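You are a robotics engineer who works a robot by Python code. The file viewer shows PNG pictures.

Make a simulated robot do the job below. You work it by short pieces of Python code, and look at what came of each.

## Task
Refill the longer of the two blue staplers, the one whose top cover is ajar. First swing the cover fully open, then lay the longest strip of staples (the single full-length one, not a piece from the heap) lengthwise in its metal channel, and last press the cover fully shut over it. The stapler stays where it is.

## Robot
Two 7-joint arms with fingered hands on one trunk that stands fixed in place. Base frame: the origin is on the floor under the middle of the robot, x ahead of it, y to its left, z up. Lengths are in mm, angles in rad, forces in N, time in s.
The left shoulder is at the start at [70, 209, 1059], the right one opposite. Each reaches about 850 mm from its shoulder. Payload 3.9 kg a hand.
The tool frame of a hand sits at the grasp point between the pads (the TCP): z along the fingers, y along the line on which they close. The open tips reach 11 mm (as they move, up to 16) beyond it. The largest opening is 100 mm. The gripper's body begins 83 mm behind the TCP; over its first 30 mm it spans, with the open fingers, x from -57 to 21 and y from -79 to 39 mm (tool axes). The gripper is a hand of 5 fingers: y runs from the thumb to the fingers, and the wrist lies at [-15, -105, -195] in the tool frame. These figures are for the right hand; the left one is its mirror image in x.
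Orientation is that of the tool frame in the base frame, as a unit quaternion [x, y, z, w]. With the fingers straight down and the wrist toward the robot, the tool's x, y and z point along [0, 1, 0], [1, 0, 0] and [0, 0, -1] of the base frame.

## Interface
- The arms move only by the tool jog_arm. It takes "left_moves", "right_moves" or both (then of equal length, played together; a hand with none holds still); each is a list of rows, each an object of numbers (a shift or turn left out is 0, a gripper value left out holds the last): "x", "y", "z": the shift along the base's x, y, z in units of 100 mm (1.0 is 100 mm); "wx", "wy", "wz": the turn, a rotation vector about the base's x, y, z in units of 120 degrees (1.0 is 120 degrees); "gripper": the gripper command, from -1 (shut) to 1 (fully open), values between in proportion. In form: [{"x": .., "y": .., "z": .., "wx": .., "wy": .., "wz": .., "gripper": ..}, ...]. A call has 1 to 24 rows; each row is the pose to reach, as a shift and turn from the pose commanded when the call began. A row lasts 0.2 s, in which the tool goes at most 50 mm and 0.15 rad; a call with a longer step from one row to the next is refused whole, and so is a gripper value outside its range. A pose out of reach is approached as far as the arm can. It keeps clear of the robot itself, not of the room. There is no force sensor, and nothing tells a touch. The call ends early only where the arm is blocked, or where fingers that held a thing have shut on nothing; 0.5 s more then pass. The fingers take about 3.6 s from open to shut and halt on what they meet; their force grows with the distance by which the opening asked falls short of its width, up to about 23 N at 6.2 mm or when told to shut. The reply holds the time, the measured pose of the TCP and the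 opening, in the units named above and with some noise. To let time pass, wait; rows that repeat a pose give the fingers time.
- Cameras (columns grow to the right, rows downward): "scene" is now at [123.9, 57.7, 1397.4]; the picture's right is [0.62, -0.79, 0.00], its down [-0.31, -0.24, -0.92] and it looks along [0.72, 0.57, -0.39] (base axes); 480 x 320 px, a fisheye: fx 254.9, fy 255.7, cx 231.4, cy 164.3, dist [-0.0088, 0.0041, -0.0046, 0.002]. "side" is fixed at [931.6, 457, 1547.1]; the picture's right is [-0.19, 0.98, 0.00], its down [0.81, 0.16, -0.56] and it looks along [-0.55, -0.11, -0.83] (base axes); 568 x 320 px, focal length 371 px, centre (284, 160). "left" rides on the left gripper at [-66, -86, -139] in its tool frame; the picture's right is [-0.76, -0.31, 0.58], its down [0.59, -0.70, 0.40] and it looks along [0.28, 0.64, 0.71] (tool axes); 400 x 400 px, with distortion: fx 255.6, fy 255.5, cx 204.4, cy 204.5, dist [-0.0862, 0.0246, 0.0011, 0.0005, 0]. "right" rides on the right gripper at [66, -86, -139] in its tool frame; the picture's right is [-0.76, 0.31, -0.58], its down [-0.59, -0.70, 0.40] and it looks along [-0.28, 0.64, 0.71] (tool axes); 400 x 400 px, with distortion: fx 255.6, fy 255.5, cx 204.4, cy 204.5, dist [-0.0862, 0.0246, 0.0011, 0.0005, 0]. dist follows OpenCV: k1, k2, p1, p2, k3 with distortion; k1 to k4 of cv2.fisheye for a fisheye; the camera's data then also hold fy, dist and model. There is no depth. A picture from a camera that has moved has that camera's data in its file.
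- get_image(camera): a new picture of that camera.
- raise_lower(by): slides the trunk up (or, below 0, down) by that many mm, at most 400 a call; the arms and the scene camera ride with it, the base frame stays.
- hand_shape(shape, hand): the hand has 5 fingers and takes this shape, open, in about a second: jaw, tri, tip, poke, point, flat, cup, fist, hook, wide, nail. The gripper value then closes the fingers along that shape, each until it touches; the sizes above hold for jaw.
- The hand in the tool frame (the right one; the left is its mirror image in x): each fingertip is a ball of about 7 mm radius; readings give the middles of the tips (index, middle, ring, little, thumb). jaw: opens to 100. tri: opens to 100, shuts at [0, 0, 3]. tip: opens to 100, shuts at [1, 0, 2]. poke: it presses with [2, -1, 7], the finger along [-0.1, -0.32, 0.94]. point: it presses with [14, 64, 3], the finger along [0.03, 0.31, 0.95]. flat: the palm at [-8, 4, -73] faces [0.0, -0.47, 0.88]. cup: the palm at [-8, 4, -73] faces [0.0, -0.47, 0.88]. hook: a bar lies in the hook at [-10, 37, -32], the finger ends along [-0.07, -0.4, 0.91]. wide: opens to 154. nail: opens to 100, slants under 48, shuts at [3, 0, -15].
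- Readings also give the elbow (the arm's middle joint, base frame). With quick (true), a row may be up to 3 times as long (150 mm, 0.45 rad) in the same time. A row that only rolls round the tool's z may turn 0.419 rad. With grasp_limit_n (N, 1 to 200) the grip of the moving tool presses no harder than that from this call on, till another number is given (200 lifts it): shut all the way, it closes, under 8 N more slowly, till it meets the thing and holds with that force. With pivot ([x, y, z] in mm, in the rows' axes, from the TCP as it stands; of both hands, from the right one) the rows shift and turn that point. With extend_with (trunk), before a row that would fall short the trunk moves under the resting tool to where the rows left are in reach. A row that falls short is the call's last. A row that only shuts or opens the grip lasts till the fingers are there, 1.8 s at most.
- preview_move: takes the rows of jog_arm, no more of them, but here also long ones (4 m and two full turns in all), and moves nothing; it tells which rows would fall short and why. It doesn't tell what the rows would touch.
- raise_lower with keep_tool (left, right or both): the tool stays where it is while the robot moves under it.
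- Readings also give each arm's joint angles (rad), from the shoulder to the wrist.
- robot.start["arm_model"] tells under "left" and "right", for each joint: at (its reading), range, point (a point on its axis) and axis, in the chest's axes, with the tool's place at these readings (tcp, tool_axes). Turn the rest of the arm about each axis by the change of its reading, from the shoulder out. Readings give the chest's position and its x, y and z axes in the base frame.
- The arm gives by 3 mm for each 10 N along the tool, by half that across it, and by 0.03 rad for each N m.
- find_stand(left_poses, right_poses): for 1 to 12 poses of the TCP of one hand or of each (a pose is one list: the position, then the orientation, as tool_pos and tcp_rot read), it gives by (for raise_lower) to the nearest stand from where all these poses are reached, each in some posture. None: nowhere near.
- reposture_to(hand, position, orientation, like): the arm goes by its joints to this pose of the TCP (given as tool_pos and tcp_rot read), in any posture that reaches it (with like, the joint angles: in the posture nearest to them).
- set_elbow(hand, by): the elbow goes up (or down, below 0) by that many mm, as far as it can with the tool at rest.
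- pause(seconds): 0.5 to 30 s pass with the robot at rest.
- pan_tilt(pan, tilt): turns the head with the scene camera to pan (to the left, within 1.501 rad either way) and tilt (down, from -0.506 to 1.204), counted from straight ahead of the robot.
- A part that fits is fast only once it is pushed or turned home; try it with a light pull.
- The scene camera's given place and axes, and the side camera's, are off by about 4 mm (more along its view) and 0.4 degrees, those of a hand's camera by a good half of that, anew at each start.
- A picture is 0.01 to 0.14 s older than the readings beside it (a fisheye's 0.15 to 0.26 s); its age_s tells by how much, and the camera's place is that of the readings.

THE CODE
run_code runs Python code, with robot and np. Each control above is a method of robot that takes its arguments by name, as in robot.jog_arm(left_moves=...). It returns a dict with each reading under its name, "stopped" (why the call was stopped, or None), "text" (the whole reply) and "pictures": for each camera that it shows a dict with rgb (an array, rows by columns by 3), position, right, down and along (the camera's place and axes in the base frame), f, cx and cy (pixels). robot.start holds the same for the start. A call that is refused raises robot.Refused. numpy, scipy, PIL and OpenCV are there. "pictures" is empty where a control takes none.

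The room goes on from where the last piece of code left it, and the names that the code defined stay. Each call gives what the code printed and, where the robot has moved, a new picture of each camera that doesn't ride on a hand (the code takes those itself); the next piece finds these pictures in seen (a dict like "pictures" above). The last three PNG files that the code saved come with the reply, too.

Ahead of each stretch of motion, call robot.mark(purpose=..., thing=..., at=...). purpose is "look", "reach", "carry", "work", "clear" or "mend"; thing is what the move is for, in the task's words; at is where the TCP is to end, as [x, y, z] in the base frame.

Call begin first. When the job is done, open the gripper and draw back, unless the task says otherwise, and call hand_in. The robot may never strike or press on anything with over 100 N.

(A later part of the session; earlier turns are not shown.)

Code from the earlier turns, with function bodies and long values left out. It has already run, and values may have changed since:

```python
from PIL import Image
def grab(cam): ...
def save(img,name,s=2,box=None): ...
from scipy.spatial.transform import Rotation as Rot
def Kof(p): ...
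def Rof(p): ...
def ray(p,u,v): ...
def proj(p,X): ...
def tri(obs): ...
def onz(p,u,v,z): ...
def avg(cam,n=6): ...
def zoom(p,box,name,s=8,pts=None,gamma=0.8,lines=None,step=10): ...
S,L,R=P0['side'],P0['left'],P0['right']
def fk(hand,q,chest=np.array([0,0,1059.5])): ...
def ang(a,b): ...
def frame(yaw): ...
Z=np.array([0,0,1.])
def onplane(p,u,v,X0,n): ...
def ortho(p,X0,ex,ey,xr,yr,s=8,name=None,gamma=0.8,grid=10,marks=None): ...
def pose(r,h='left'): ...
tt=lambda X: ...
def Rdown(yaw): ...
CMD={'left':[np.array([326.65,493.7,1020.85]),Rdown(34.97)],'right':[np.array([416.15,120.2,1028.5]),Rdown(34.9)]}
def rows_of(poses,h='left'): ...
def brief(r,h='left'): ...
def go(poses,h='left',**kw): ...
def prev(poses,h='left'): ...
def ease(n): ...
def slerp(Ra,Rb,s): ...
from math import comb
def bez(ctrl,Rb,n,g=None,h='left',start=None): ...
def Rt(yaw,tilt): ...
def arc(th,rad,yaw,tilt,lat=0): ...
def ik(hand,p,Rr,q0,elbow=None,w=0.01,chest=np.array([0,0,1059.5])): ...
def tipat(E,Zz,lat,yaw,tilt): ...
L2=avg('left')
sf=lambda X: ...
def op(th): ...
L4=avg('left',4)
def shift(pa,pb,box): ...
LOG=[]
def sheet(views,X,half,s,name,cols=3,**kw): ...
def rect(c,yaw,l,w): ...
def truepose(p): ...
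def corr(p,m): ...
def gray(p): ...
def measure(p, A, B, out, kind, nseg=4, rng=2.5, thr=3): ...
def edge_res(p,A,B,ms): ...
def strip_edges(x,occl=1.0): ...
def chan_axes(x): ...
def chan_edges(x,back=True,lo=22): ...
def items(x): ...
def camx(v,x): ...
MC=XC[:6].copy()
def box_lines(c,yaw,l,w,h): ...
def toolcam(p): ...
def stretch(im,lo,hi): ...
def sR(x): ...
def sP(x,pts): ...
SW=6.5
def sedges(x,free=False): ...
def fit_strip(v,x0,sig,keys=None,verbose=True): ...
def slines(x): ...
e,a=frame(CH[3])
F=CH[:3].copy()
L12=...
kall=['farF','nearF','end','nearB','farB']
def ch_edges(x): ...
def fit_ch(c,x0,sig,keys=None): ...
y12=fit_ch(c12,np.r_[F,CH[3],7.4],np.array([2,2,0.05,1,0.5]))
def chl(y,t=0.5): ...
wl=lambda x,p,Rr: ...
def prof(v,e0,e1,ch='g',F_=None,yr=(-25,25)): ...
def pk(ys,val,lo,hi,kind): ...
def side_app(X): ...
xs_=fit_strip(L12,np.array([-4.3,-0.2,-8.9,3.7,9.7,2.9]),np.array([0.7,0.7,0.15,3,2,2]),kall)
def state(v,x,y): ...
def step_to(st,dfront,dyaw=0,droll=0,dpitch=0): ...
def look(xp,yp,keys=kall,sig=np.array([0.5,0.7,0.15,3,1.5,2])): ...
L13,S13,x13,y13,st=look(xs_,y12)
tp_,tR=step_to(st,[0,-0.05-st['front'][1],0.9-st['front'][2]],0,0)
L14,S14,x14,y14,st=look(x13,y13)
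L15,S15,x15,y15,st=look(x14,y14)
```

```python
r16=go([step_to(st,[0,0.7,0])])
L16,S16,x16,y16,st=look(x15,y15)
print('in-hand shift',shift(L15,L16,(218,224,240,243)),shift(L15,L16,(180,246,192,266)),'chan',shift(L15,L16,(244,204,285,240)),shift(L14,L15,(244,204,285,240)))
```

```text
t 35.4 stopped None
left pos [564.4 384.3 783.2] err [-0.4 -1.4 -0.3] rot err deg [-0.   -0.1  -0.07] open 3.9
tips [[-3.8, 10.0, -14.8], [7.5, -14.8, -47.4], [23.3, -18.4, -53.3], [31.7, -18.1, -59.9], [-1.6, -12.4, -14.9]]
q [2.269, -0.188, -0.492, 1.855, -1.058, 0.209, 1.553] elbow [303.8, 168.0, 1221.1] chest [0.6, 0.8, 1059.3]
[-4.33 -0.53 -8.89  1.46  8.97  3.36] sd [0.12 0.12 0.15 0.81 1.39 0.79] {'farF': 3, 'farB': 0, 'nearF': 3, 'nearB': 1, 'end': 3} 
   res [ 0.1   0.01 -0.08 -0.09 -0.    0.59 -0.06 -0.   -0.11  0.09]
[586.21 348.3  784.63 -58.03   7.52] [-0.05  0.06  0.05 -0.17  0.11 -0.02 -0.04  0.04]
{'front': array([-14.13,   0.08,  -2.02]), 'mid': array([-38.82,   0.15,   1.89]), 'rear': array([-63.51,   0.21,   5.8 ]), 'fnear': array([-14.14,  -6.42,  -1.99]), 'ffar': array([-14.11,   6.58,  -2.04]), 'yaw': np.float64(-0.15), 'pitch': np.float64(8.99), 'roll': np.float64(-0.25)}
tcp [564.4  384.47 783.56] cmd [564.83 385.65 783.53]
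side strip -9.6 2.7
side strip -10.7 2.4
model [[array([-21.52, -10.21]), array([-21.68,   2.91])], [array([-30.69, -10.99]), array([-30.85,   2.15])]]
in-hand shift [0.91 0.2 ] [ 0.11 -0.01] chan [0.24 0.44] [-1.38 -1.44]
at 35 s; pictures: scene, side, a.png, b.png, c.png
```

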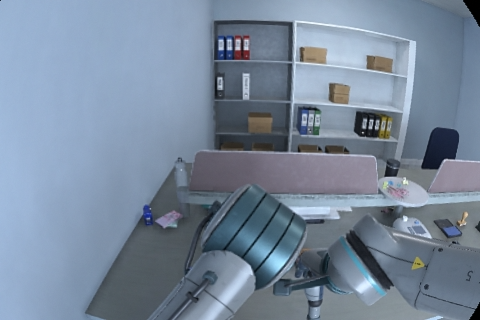

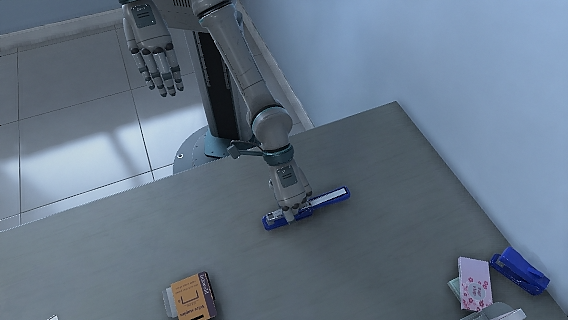

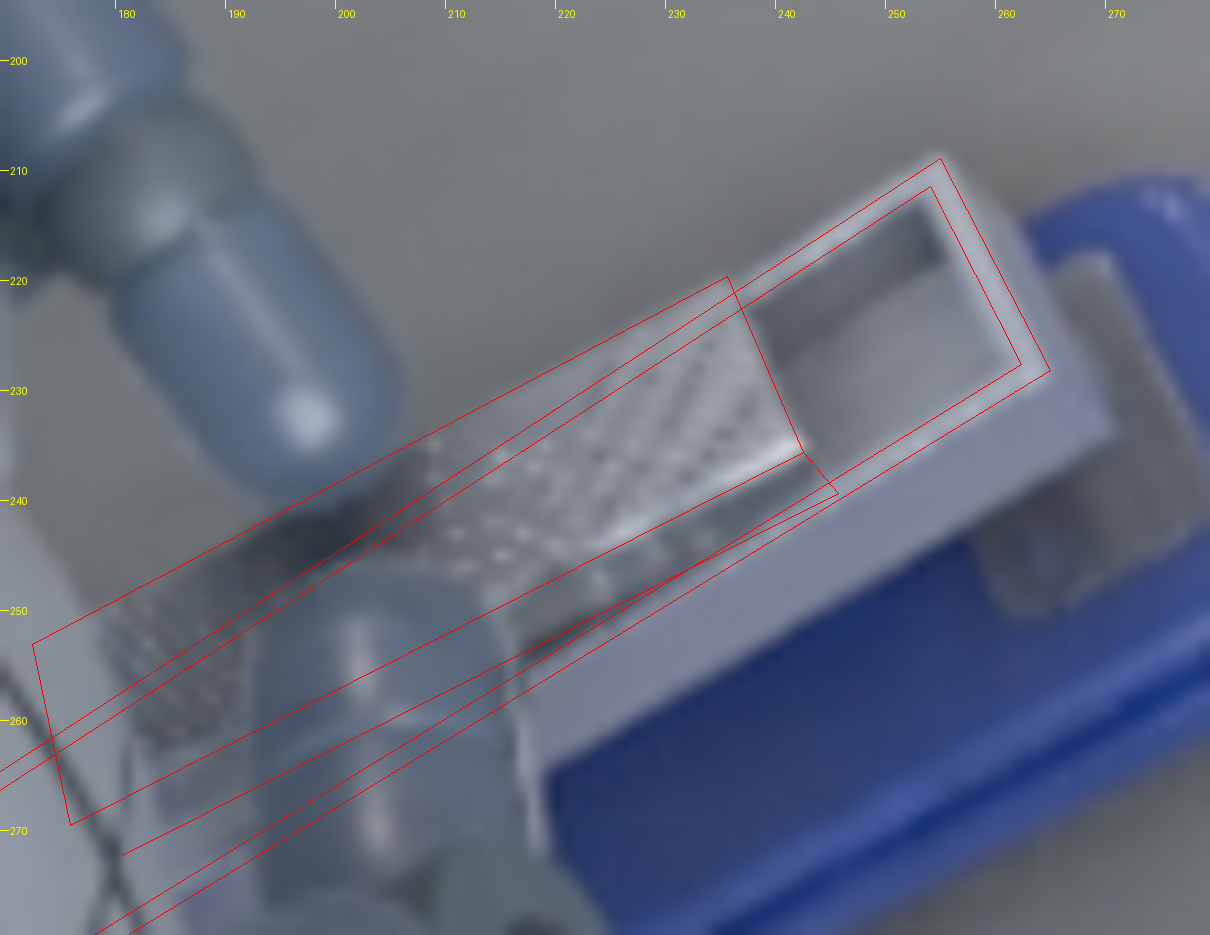

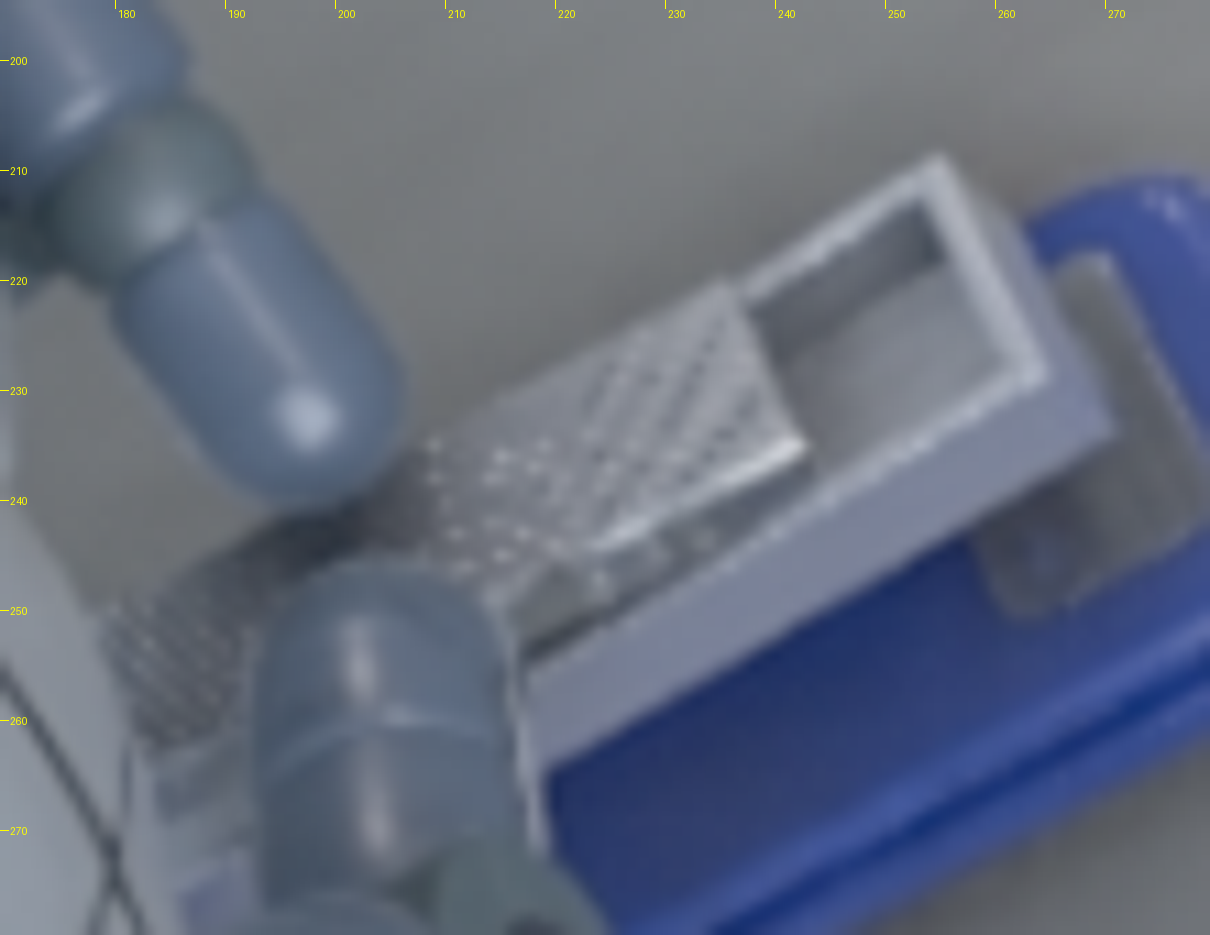

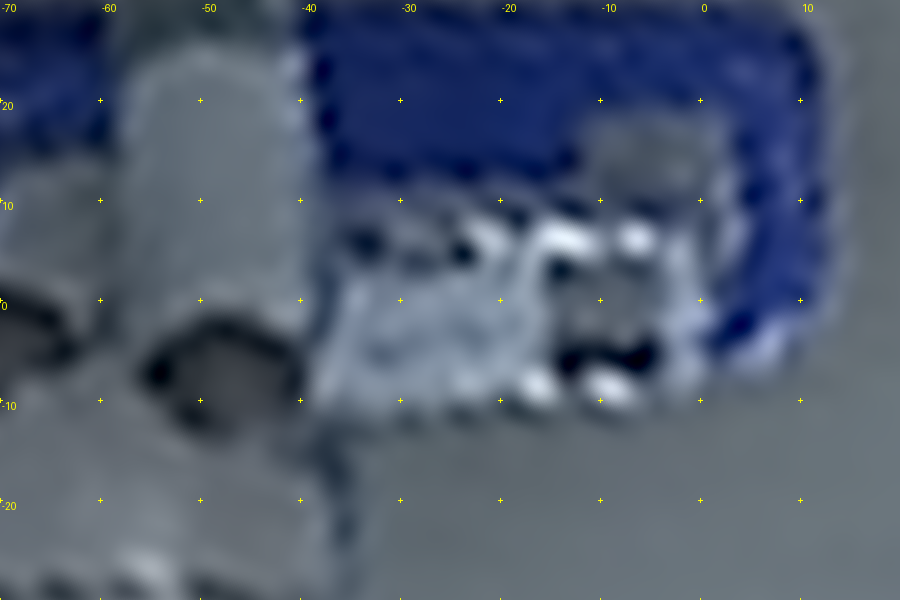

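```python
r17=go([step_to(st,[0,0,-1.5]),step_to(st,[0,0,-3.6]),step_to(st,[0,0,-5.4])])
L17,S17,x17,y17,st=look(x16,y16,keys=['nearF','end','nearB'],sig=np.array([0.3,0.3,0.15,1,2,0.5]))
print('in-hand shift',shift(L16,L17,(218,226,238,241)),shift(L16,L17,(180,246,192,266)),'chan',shift(L16,L17,(244,204,285,240)))
```

```text
t 36.2 stopped None
left pos [564.7 385.3 778.7] err [-0.1 -0.4  0.6] rot err deg [-0.   -0.1  -0.07] open 3.8
tips [[-3.8, 10.0, -14.8], [7.5, -14.8, -47.4], [23.3, -18.4, -53.3], [31.7, -18.1, -59.9], [-2.4, -11.4, -14.6]]
q [2.26, -0.18, -0.485, 1.85, -0.997, 0.206, 1.492] elbow [307.7, 172.8, 1223.3] chest [-0.1, -0.3, 1058.7]
[-4.5  -0.65 -8.87  1.42 10.63  3.55] sd [0.1  0.12 0.15 0.98 0.99 0.49] {'nearF': 2, 'nearB': 1, 'end': 3} 
   res [ 0.06 -0.13  0.02 -0.01  0.09 -0.11]
[586.85 348.02 784.63 -58.27   7.6 ] [ 0.02 -0.06  0.03  0.   -0.02 -0.04  0.02 -0.02]
{'front': array([-16.39,  -0.01,  -7.45]), 'mid': array([-40.96,  -0.03,  -2.84]), 'rear': array([-65.53,  -0.04,   1.78]), 'fnear': array([-16.38,  -6.51,  -7.44]), 'ffar': array([-16.39,   6.49,  -7.47]), 'yaw': np.float64(0.03), 'pitch': np.float64(10.64), 'roll': np.float64(-0.15)}
tcp [563.99 386.07 778.84] cmd [564.83 385.65 778.13]
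side strip -10.3 1.0
side strip -10.5 1.5
model [[array([-22.27,  -7.9 ]), array([-22.41,   5.12])], [array([-31.37,  -8.78]), array([-31.51,   4.27])]]
in-hand shift [ 0.98 -0.83] [-0.09 -1.06] chan [-3.26 -2.65]
at 36 s; pictures: scene, side, a.png, b.png, c.png
```

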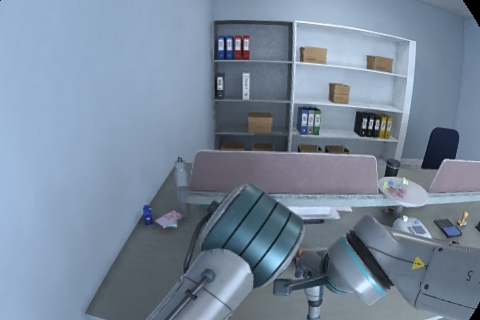

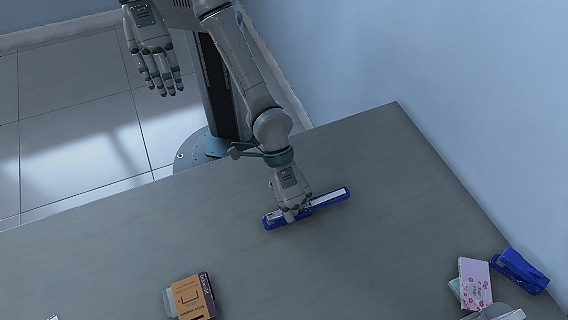

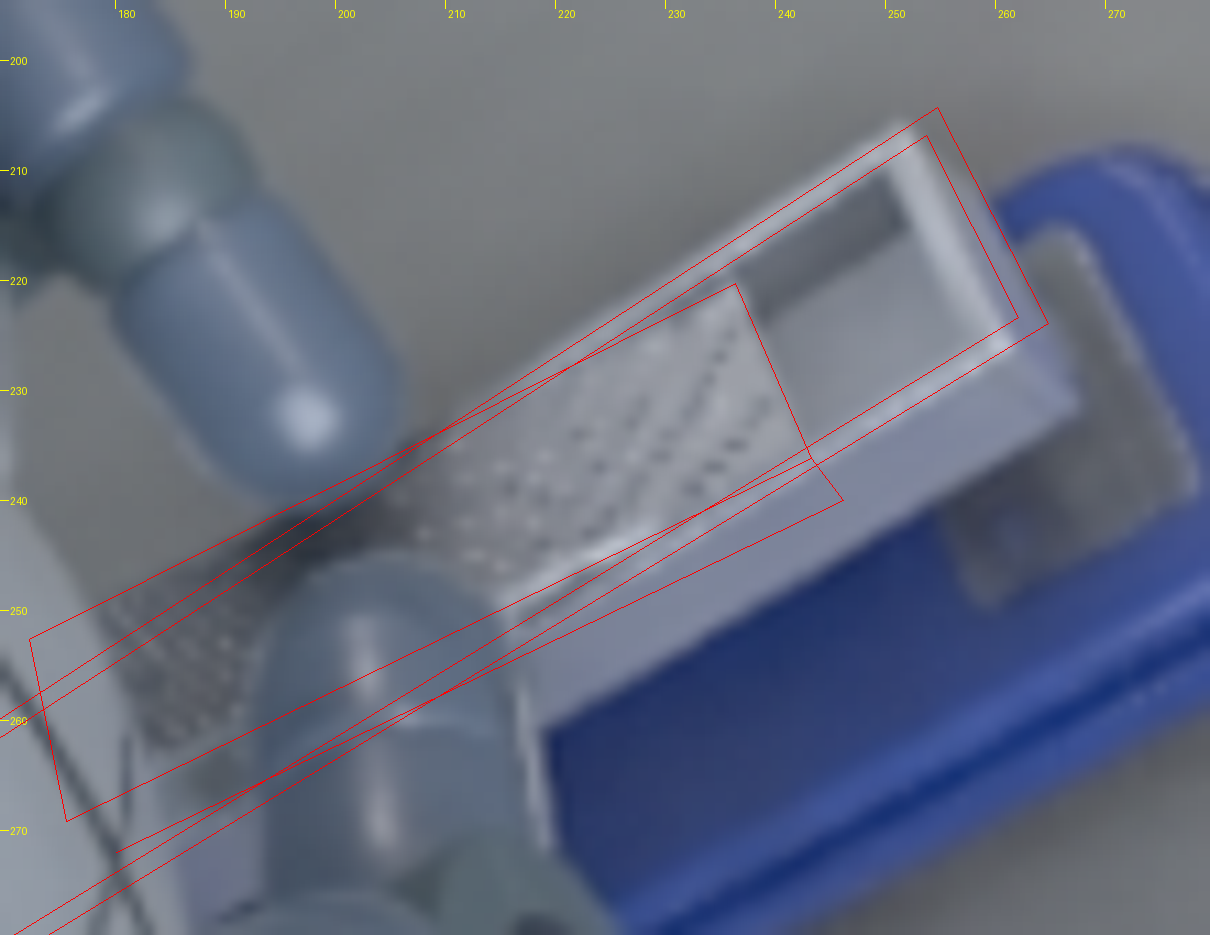

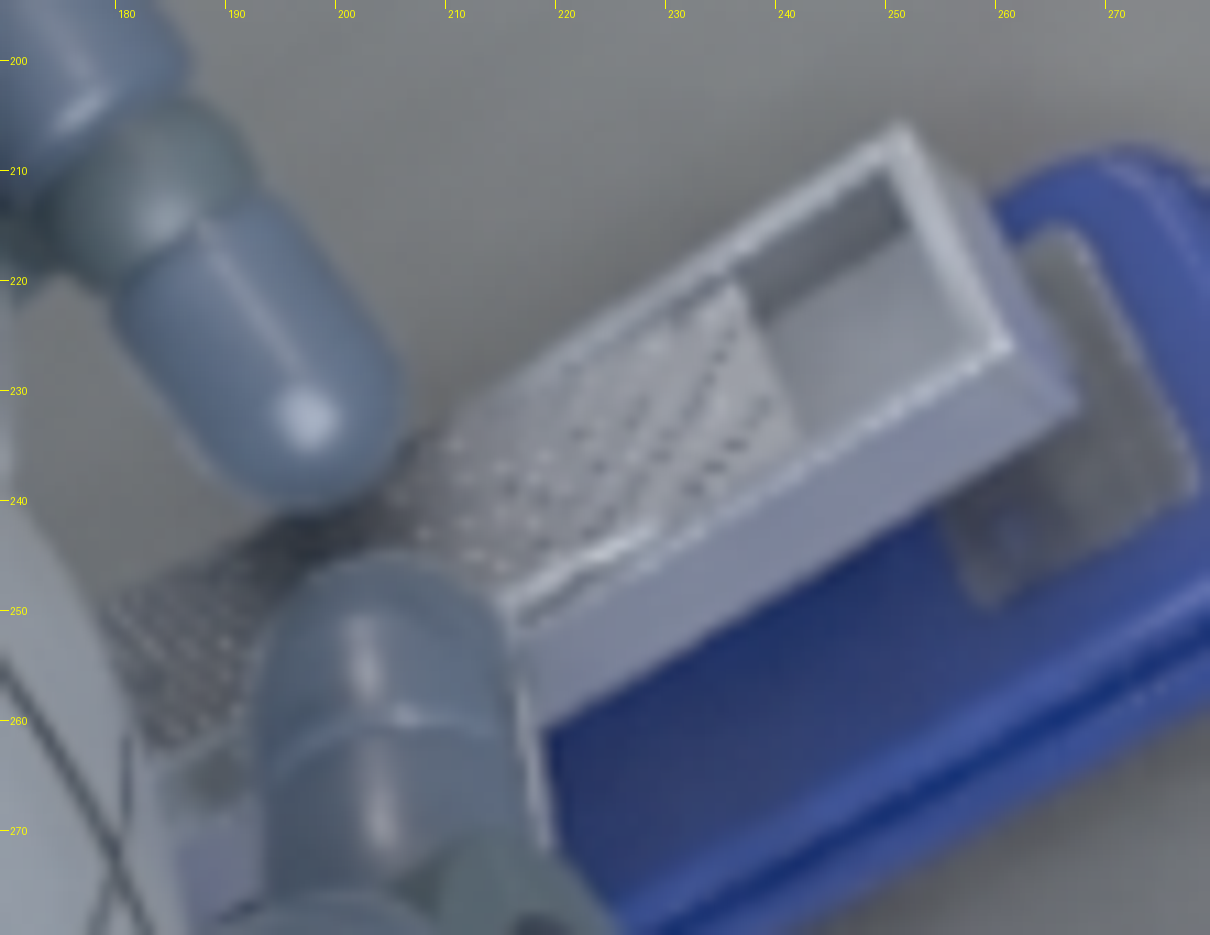

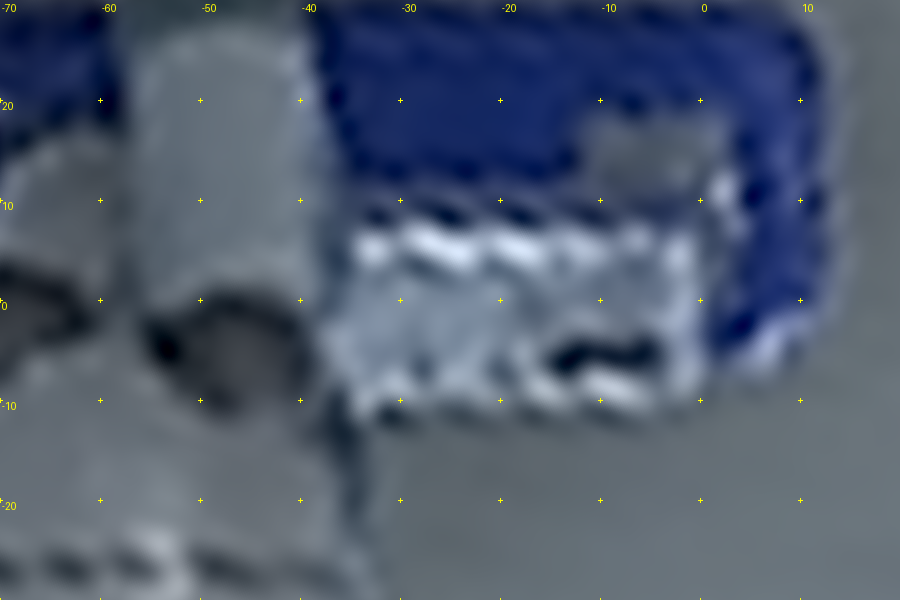

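```python
pc,Rc=CMD['left']
robot.mark(purpose='clear',thing='longest strip of staples',at=[float(v) for v in (pc+35*Z-12*e).round()])
r18=go([(pc,Rc,-0.6)])
L18=avg('left',4)
zoom(L18,(170,195,280,280),'a.png',11,gamma=0.6)
```

```text
t 37.5 stopped None
left pos [564.6 385.3 778.9] err [-0.2 -0.4  0.8] rot err deg [-0.   -0.1  -0.07] open 20.4
tips [[-3.2, 17.6, -14.7], [7.7, -14.7, -38.0], [23.2, -18.3, -44.4], [32.9, -16.9, -52.3], [-3.3, -19.1, -14.6]]
q [2.26, -0.182, -0.485, 1.852, -0.997, 0.206, 1.492] elbow [307.7, 172.8, 1223.3] chest [-0.2, -0.3, 1058.7]
at 38 s; pictures: scene, side, a.png
```

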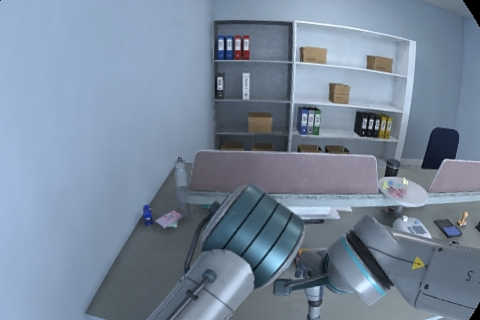

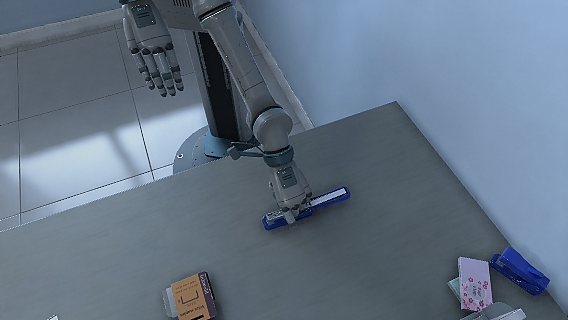

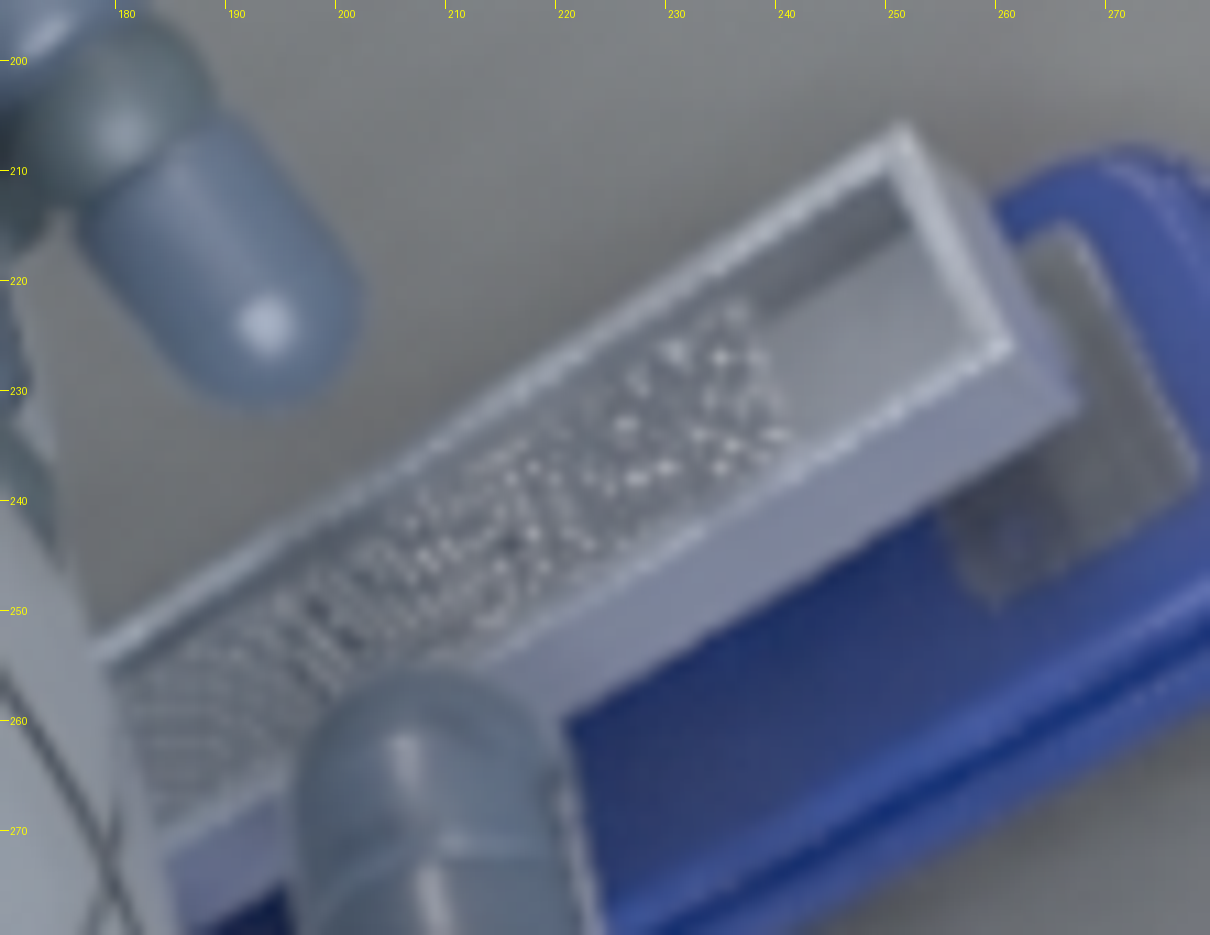

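```python
X,res=tri([(corr(L2,MC),194.5,267.2),(corr(L4,MC),260.8,224.5),(corr(LOG[12][3],MC),274,121.8),(corr(LOG[5][3],MC),275.6,186.3),(corr(L,MC),357,168)])
print('pin',X,res,[(X-F)@e,(X-F)@a,(X-F)[2]])
pin=np.array([(X-F)@e,(X-F)[2]])
H0=F+pin[0]*e+pin[1]*Z
im1=ortho(corr(LOG[12][3],MC),H0-10*a,e,Z,(-125,20),(-35,35),8,'')
e0_,a0_=e.copy(),a.copy()
Fn=np.array([585.4,348.2,784.6]); e,a=frame(-58.2); H=Fn+pin[0]*e+pin[1]*Z; print(H)
im2=ortho(corr(L18,MC),H-10*a,e,Z,(-125,20),(-35,35),8,'')
im3=ortho(corr(L18,MC),H+10*Z,e,a,(-125,20),(-35,25),8,'')
W=Image.new('RGB',(im1.width,im1.height*3))
for i,im in enumerate([im1,im2,im3]): W.paste(im,(0,i*im1.height))
W.save('a.png')
ortho(corr(L4,MC),H0-10*a0_,e0_,Z,(-50,40),(-35,125),7,'b.png')
def Rp(yaw,pitch,tilt=0):
    # pitch>0 : finger points toward -y of the yawed tool
    return Rot.from_rotvec(a*np.radians(tilt))*Rdown(yaw)*Rot.from_euler('x',pitch,degrees=True)
FD=np.array([0.1,-0.32,0.94]); PT=np.array([-2,-1,7.])-7*FD
def pk_at(E,Zz,Rr,lat=0): return (H+E*e+Zz*Z+lat*a-Rr.apply(PT),Rr)
qn=np.array(r18['left_joint angles'])
for yaw,pit,til in [(100,30,0),(110,25,0),(80,20,-20),(70,15,-25),(50,0,-35)]:
    Rr=Rp(yaw,pit,til); f_=Rr.apply(FD); ps=pk_at(-110,-16,Rr)
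    print(yaw,pit,til,'finger e,a,z',np.round([f_@e,f_@a,f_[2]],2),'lean',round(np.degrees(np.arctan2(f_@e,-f_[2]))),'knuckles',[round(float(Rr.apply(np.array(k)-PT)[2])) for k in [(8,33,-32),(26,30,-38),(43,20,-52)]],ik('left',*ps,qn))
    prev([(pc+40*Z,Rc),pk_at(-120,40,Rr),ps,pk_at(-75,45,Rr),pk_at(-25,90,Rp(yaw,pit/2,til/2)),pk_at(50,80,Rp(yaw,0,0)),pk_at(88,25,Rp(yaw,0,0))])
```

```text
pin [520.8 423.4 778.7] [0.1, 0.6, 0.7, 0.5, 1.4] [np.float64(-96.8384343574129), np.float64(-16.65721546139781), np.float64(-5.928123775508766)]
[534.37042579 430.50227776 778.67187622]
100 30 0 finger e,a,z [ 0.66 -0.37 -0.65] lean 45 knuckles [12, 19, 36] (array([ 2.4 ,  0.65, -0.37,  1.46, -0.2 , -0.86,  1.57]), 0.0, array([ 241.,  391., 1206.]), array([458., 526., 985.]))
every row is in reach
left fingertips at the last pose, as now bent (base frame): [[578.0, 371.0, 818.0], [573.0, 338.0, 842.0], [559.0, 331.0, 849.0], [549.0, 331.0, 856.0], [585.0, 335.0, 819.0]]
110 25 0 finger e,a,z [ 0.65 -0.24 -0.72] lean 42 knuckles [16, 23, 40] (array([ 2.37,  0.53, -0.41,  1.5 , -0.18, -0.83,  1.78]), 0.0, array([ 260.,  364., 1214.]), array([465., 505., 985.]))
every row is in reach
left fingertips at the last pose, as now bent (base frame): [[575.0, 371.0, 818.0], [576.0, 337.0, 842.0], [563.0, 328.0, 849.0], [554.0, 325.0, 856.0], [588.0, 336.0, 819.0]]
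80 20 -20 finger e,a,z [ 0.64 -0.49 -0.59] lean 47 knuckles [6, 8, 21] (array([ 2.61,  0.93, -0.37,  1.51, -0.36, -0.71,  1.13]), 0.0, array([ 176.,  446., 1187.]), array([413., 559., 974.]))
every row is in reach
left fingertips at the last pose, as now bent (base frame): [[584.0, 371.0, 818.0], [568.0, 342.0, 842.0], [552.0, 340.0, 849.0], [542.0, 343.0, 856.0], [578.0, 335.0, 819.0]]
70 15 -25 finger e,a,z [ 0.59 -0.5  -0.64] lean 43 knuckles [7, 7, 18] (array([ 2.01,  0.21, -0.92,  1.57, -1.97,  1.06,  2.44]), 0.0, array([ 328.,  291., 1161.]), array([393., 560., 966.]))
every row is in reach
left fingertips at the last pose, as now bent (base frame): [[587.0, 370.0, 818.0], [566.0, 344.0, 842.0], [550.0, 345.0, 849.0], [541.0, 350.0, 856.0], [574.0, 336.0, 819.0]]
50 0 -35 finger e,a,z [ 0.54 -0.34 -0.77] lean 35 knuckles [15, 11, 15] (array([ 2.28,  0.48, -0.75,  1.74, -1.59,  0.84,  1.65]), 0.0, array([ 270.,  361., 1204.]), array([334., 552., 932.]))
left hand would fall short: row 6 (row 6: the arm would meet the robot's body; short by 13.0 mm and 0.052 rad; another posture of the arm reaches the last pose; with extend_with the robot looks for a place from which the rows are in reach)
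left fingertips at the last pose, as now bent (base frame): [[592.0, 367.0, 818.0], [563.0, 350.0, 842.0], [549.0, 356.0, 849.0], [542.0, 364.0, 856.0], [568.0, 339.0, 819.0]]
at 38 s; pictures: scene, side, a.png, b.png
```

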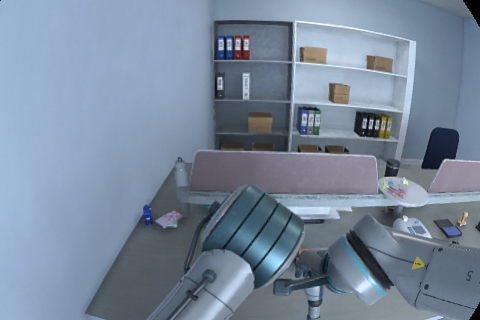

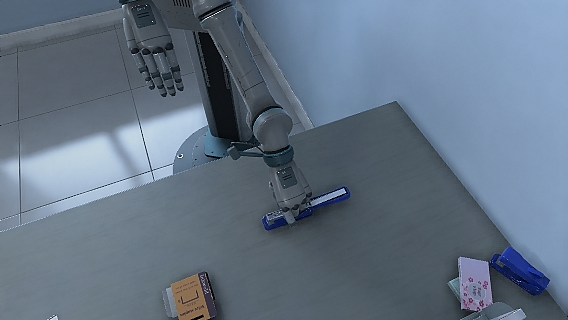

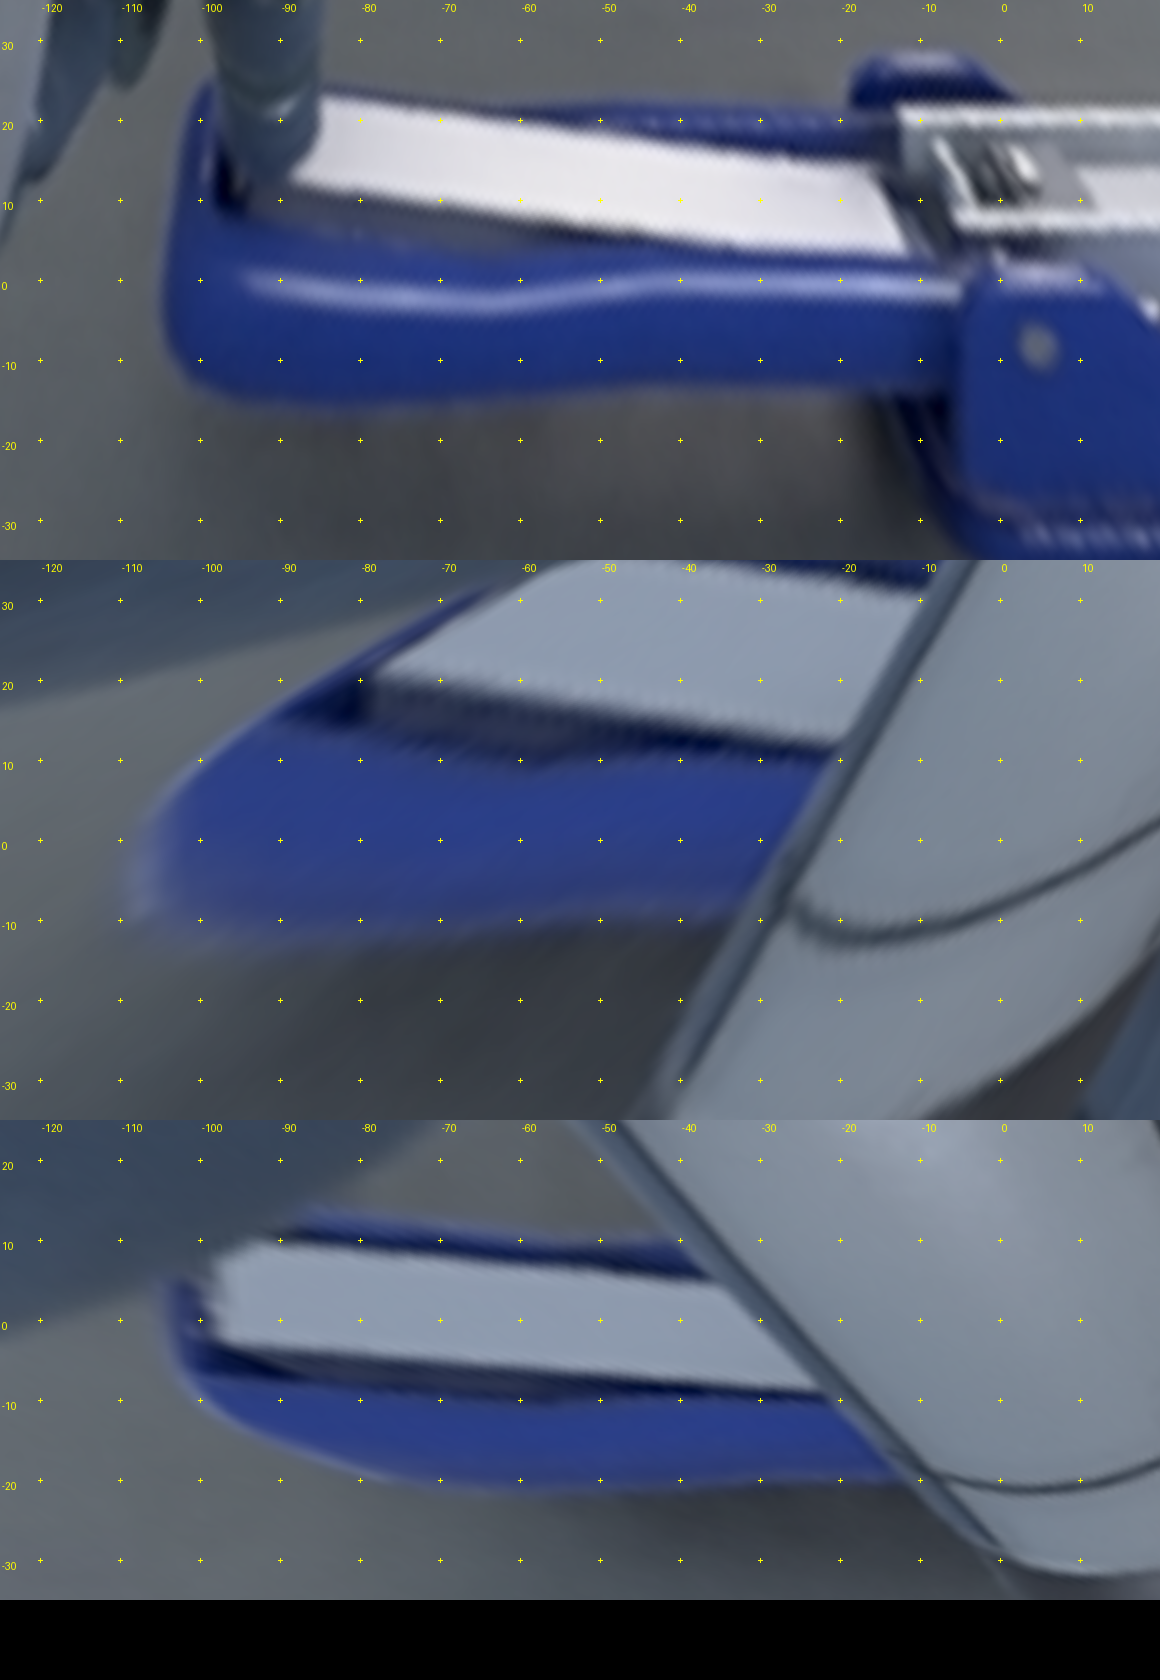

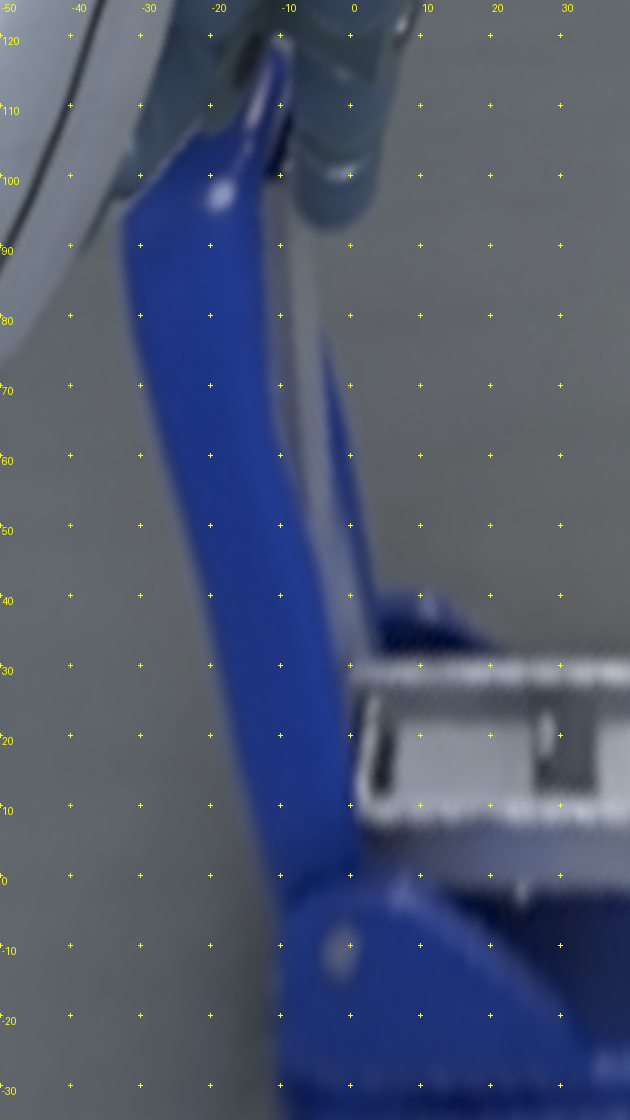

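```python
e,a=frame(-58.6); H=np.array([535.0,431.4,778.7])
Rs=Rp(108,30); hov=pk_at(-125,22,Rs)
robot.mark(purpose='reach',thing='cover of the longer blue stapler',at=[float(v) for v in pk_at(-105,-19.5,Rs)[0].round()])
pc,Rc=CMD['left']
C=[pc,pc+75*Z,hov[0]+55*Z,hov[0]]
n=18; ss=ease(n); rs=np.r_[0,0,np.interp(np.arange(1,n-1)/(n-2),[0,.15,.85,1],[0,.07,.93,1])]
path=[(sum(comb(3,i)*s**i*(1-s)**(3-i)*C[i] for i in range(4)),slerp(Rc,Rs,q)) for s,q in zip(ss,rs)]
t_=robot.preview_move(left_moves=rows_of(path))['text']; print(t_)
if t_.startswith('every'):
    r19=go(path)
    r19=robot.hand_shape(shape='poke',hand='left'); brief(r19)
    L19,S19,R19,C19=avg('left'),avg('side'),avg('right'),avg('scene')
    save(L19['rgb'],'a.png',2.5); zoom(S19,(245,140,405,250),'b.png',8); zoom(R19,(0,20,155,175),'c.png',6)
```

```text
every row is in reach
left fingertips at the last pose, as now bent (base frame): [[463.0, 558.0, 805.0], [458.0, 540.0, 842.0], [444.0, 535.0, 850.0], [433.0, 536.0, 855.0], [473.0, 528.0, 824.0]]
t 41.6 stopped None
left pos [468.1 534.6 800.9] err [ 0.5 -1.8 -0.8] rot err deg [ 0.11 -0.24  0.18] open 20.5
tips [[-3.2, 17.6, -14.7], [9.0, -12.5, -32.6], [24.3, -16.8, -41.6], [32.8, -16.0, -48.8], [-3.3, -19.1, -14.6]]
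q [2.541, 0.679, -0.391, 1.475, -0.258, -0.979, 1.765] elbow [213.9, 398.8, 1222.4] chest [-0.4, -0.2, 1058.4]
t 43.2 stopped None
left pos [468.5 534.3 801.1] err [ 0.9 -2.1 -0.6] rot err deg [ 0.11 -0.24  0.18] open 0.1
tips [[-1.8, 6.5, 1.5], [9.2, -9.1, -28.0], [24.3, -14.8, -36.2], [36.6, -12.9, -40.2], [-9.0, 1.1, -36.6]]
q [2.541, 0.679, -0.391, 1.475, -0.258, -0.979, 1.766] elbow [214.7, 395.4, 1224.1] chest [-0.2, -0.4, 1058.4]
at 43 s; pictures: scene, side, a.png, b.png, c.png
```

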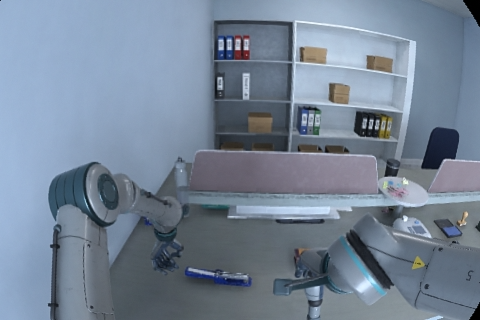

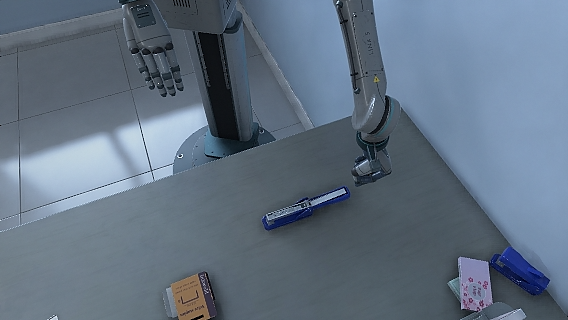

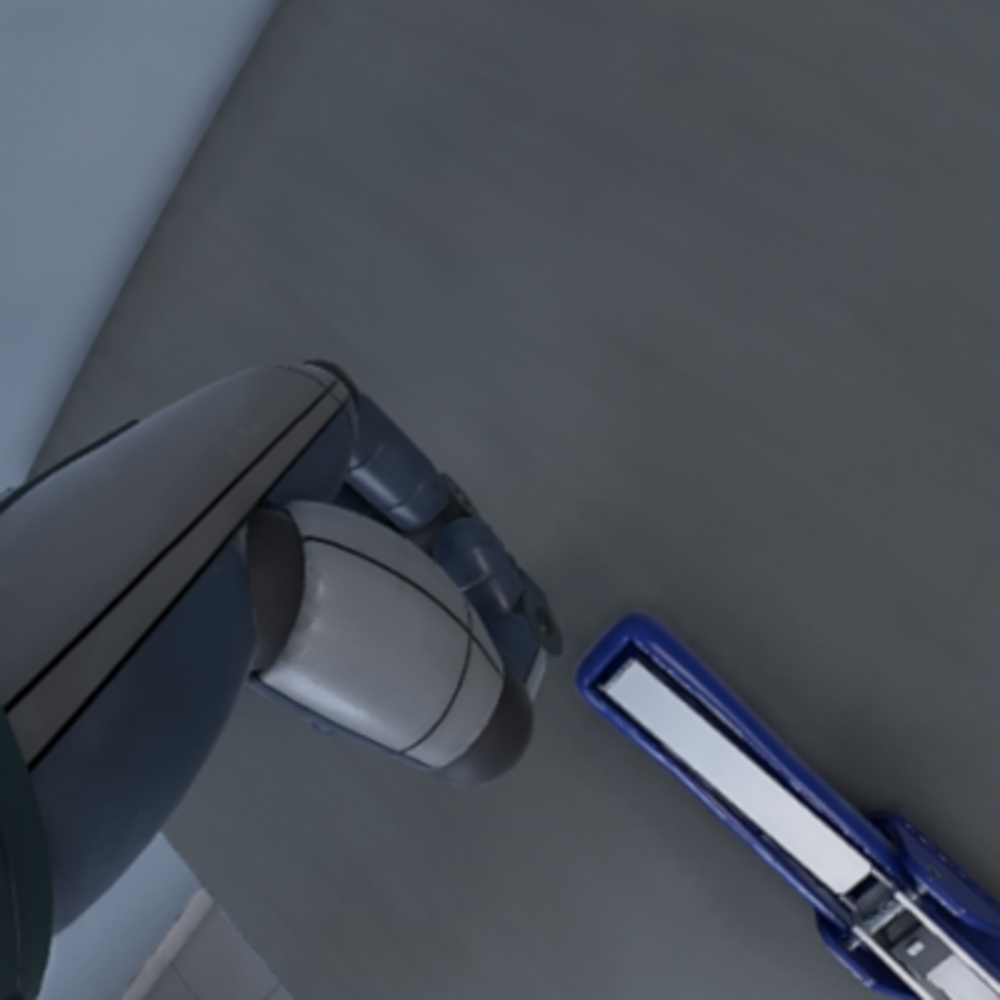

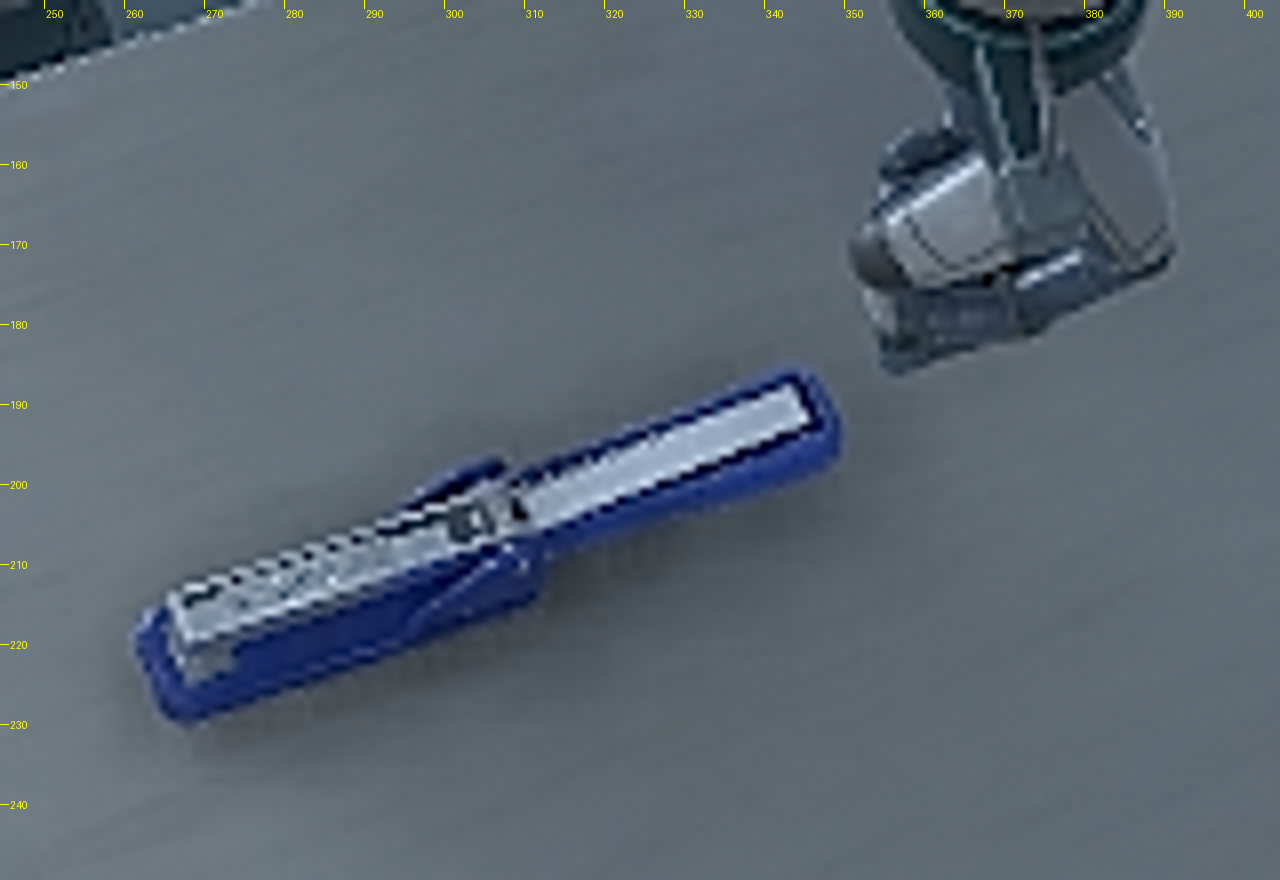

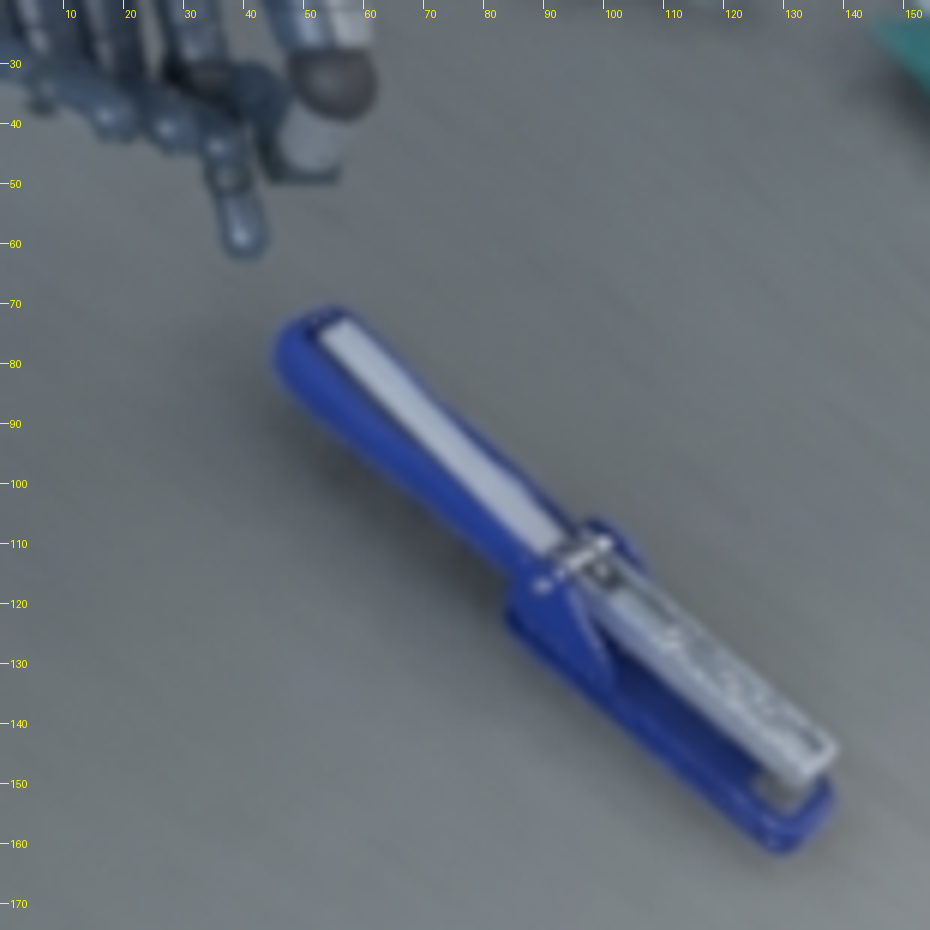

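```python
c19=corr(L19,MC); p19,Rr19=truepose(L19); print(p19)
sf=lambda X:np.array([(X-H)@e,(X-H)@a,(X-H)[2]]).round(1)
tt=lambda X:Rr19.inv().apply(X-p19).round(1)
tips=[p19+Rr19.apply(f) for f in r19['left_fingertips']]
print('tip',sf(tips[0]),proj(R19,tips[0]),proj(C19,tips[0]))
for nm,o in [('thumb IP',[(S19,356.5,180),(c19,212,252),(R19,50,46.5)]),('thumb MCP',[(S19,355.5,170),(c19,190,291),(R19,55,32)]),('plate tip',[(S19,344.5,189.7),(c19,247.5,269),(R19,55,74.3)]),('plate tipLL',[(corr(L18,MC),0,0)])][:3]:
    X,res=tri(o); print(nm,tt(X),res,sf(X),'rel tip',sf(X)-sf(tips[0]))
zoom(C19,(135,220,215,290),'a.png',13,pts=tips)
zoom(R19,(0,15,80,95),'b.png',12,pts=tips,gamma=0.6)
zoom(c19,(140,170,290,320),'c.png',7,pts=tips,gamma=0.5)
```

```text
[467.34759276 534.94989567 801.34215598]
tip [-128.    -0.9   18.1] [[41.81454878 59.82034956]] [[178.77509744 266.87760067]]
thumb IP [ -9.9 -15.7 -22.9] [1.8, 3.0, 2.1] [-119.2    5.3   50.3] rel tip [ 8.8  6.2 32.2]
thumb MCP [ -5.9 -41.6 -50.5] [1.6, 2.9, 1.5] [-111.6   -0.7   87.2] rel tip [16.4  0.2 69.1]
plate tip [-10.1 -15.9  22.3] [1.6, 2.7, 1.5] [-97.1   0.3  11.3] rel tip [30.9  1.2 -6.8]
at 43 s; pictures: a.png, b.png, c.png
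```

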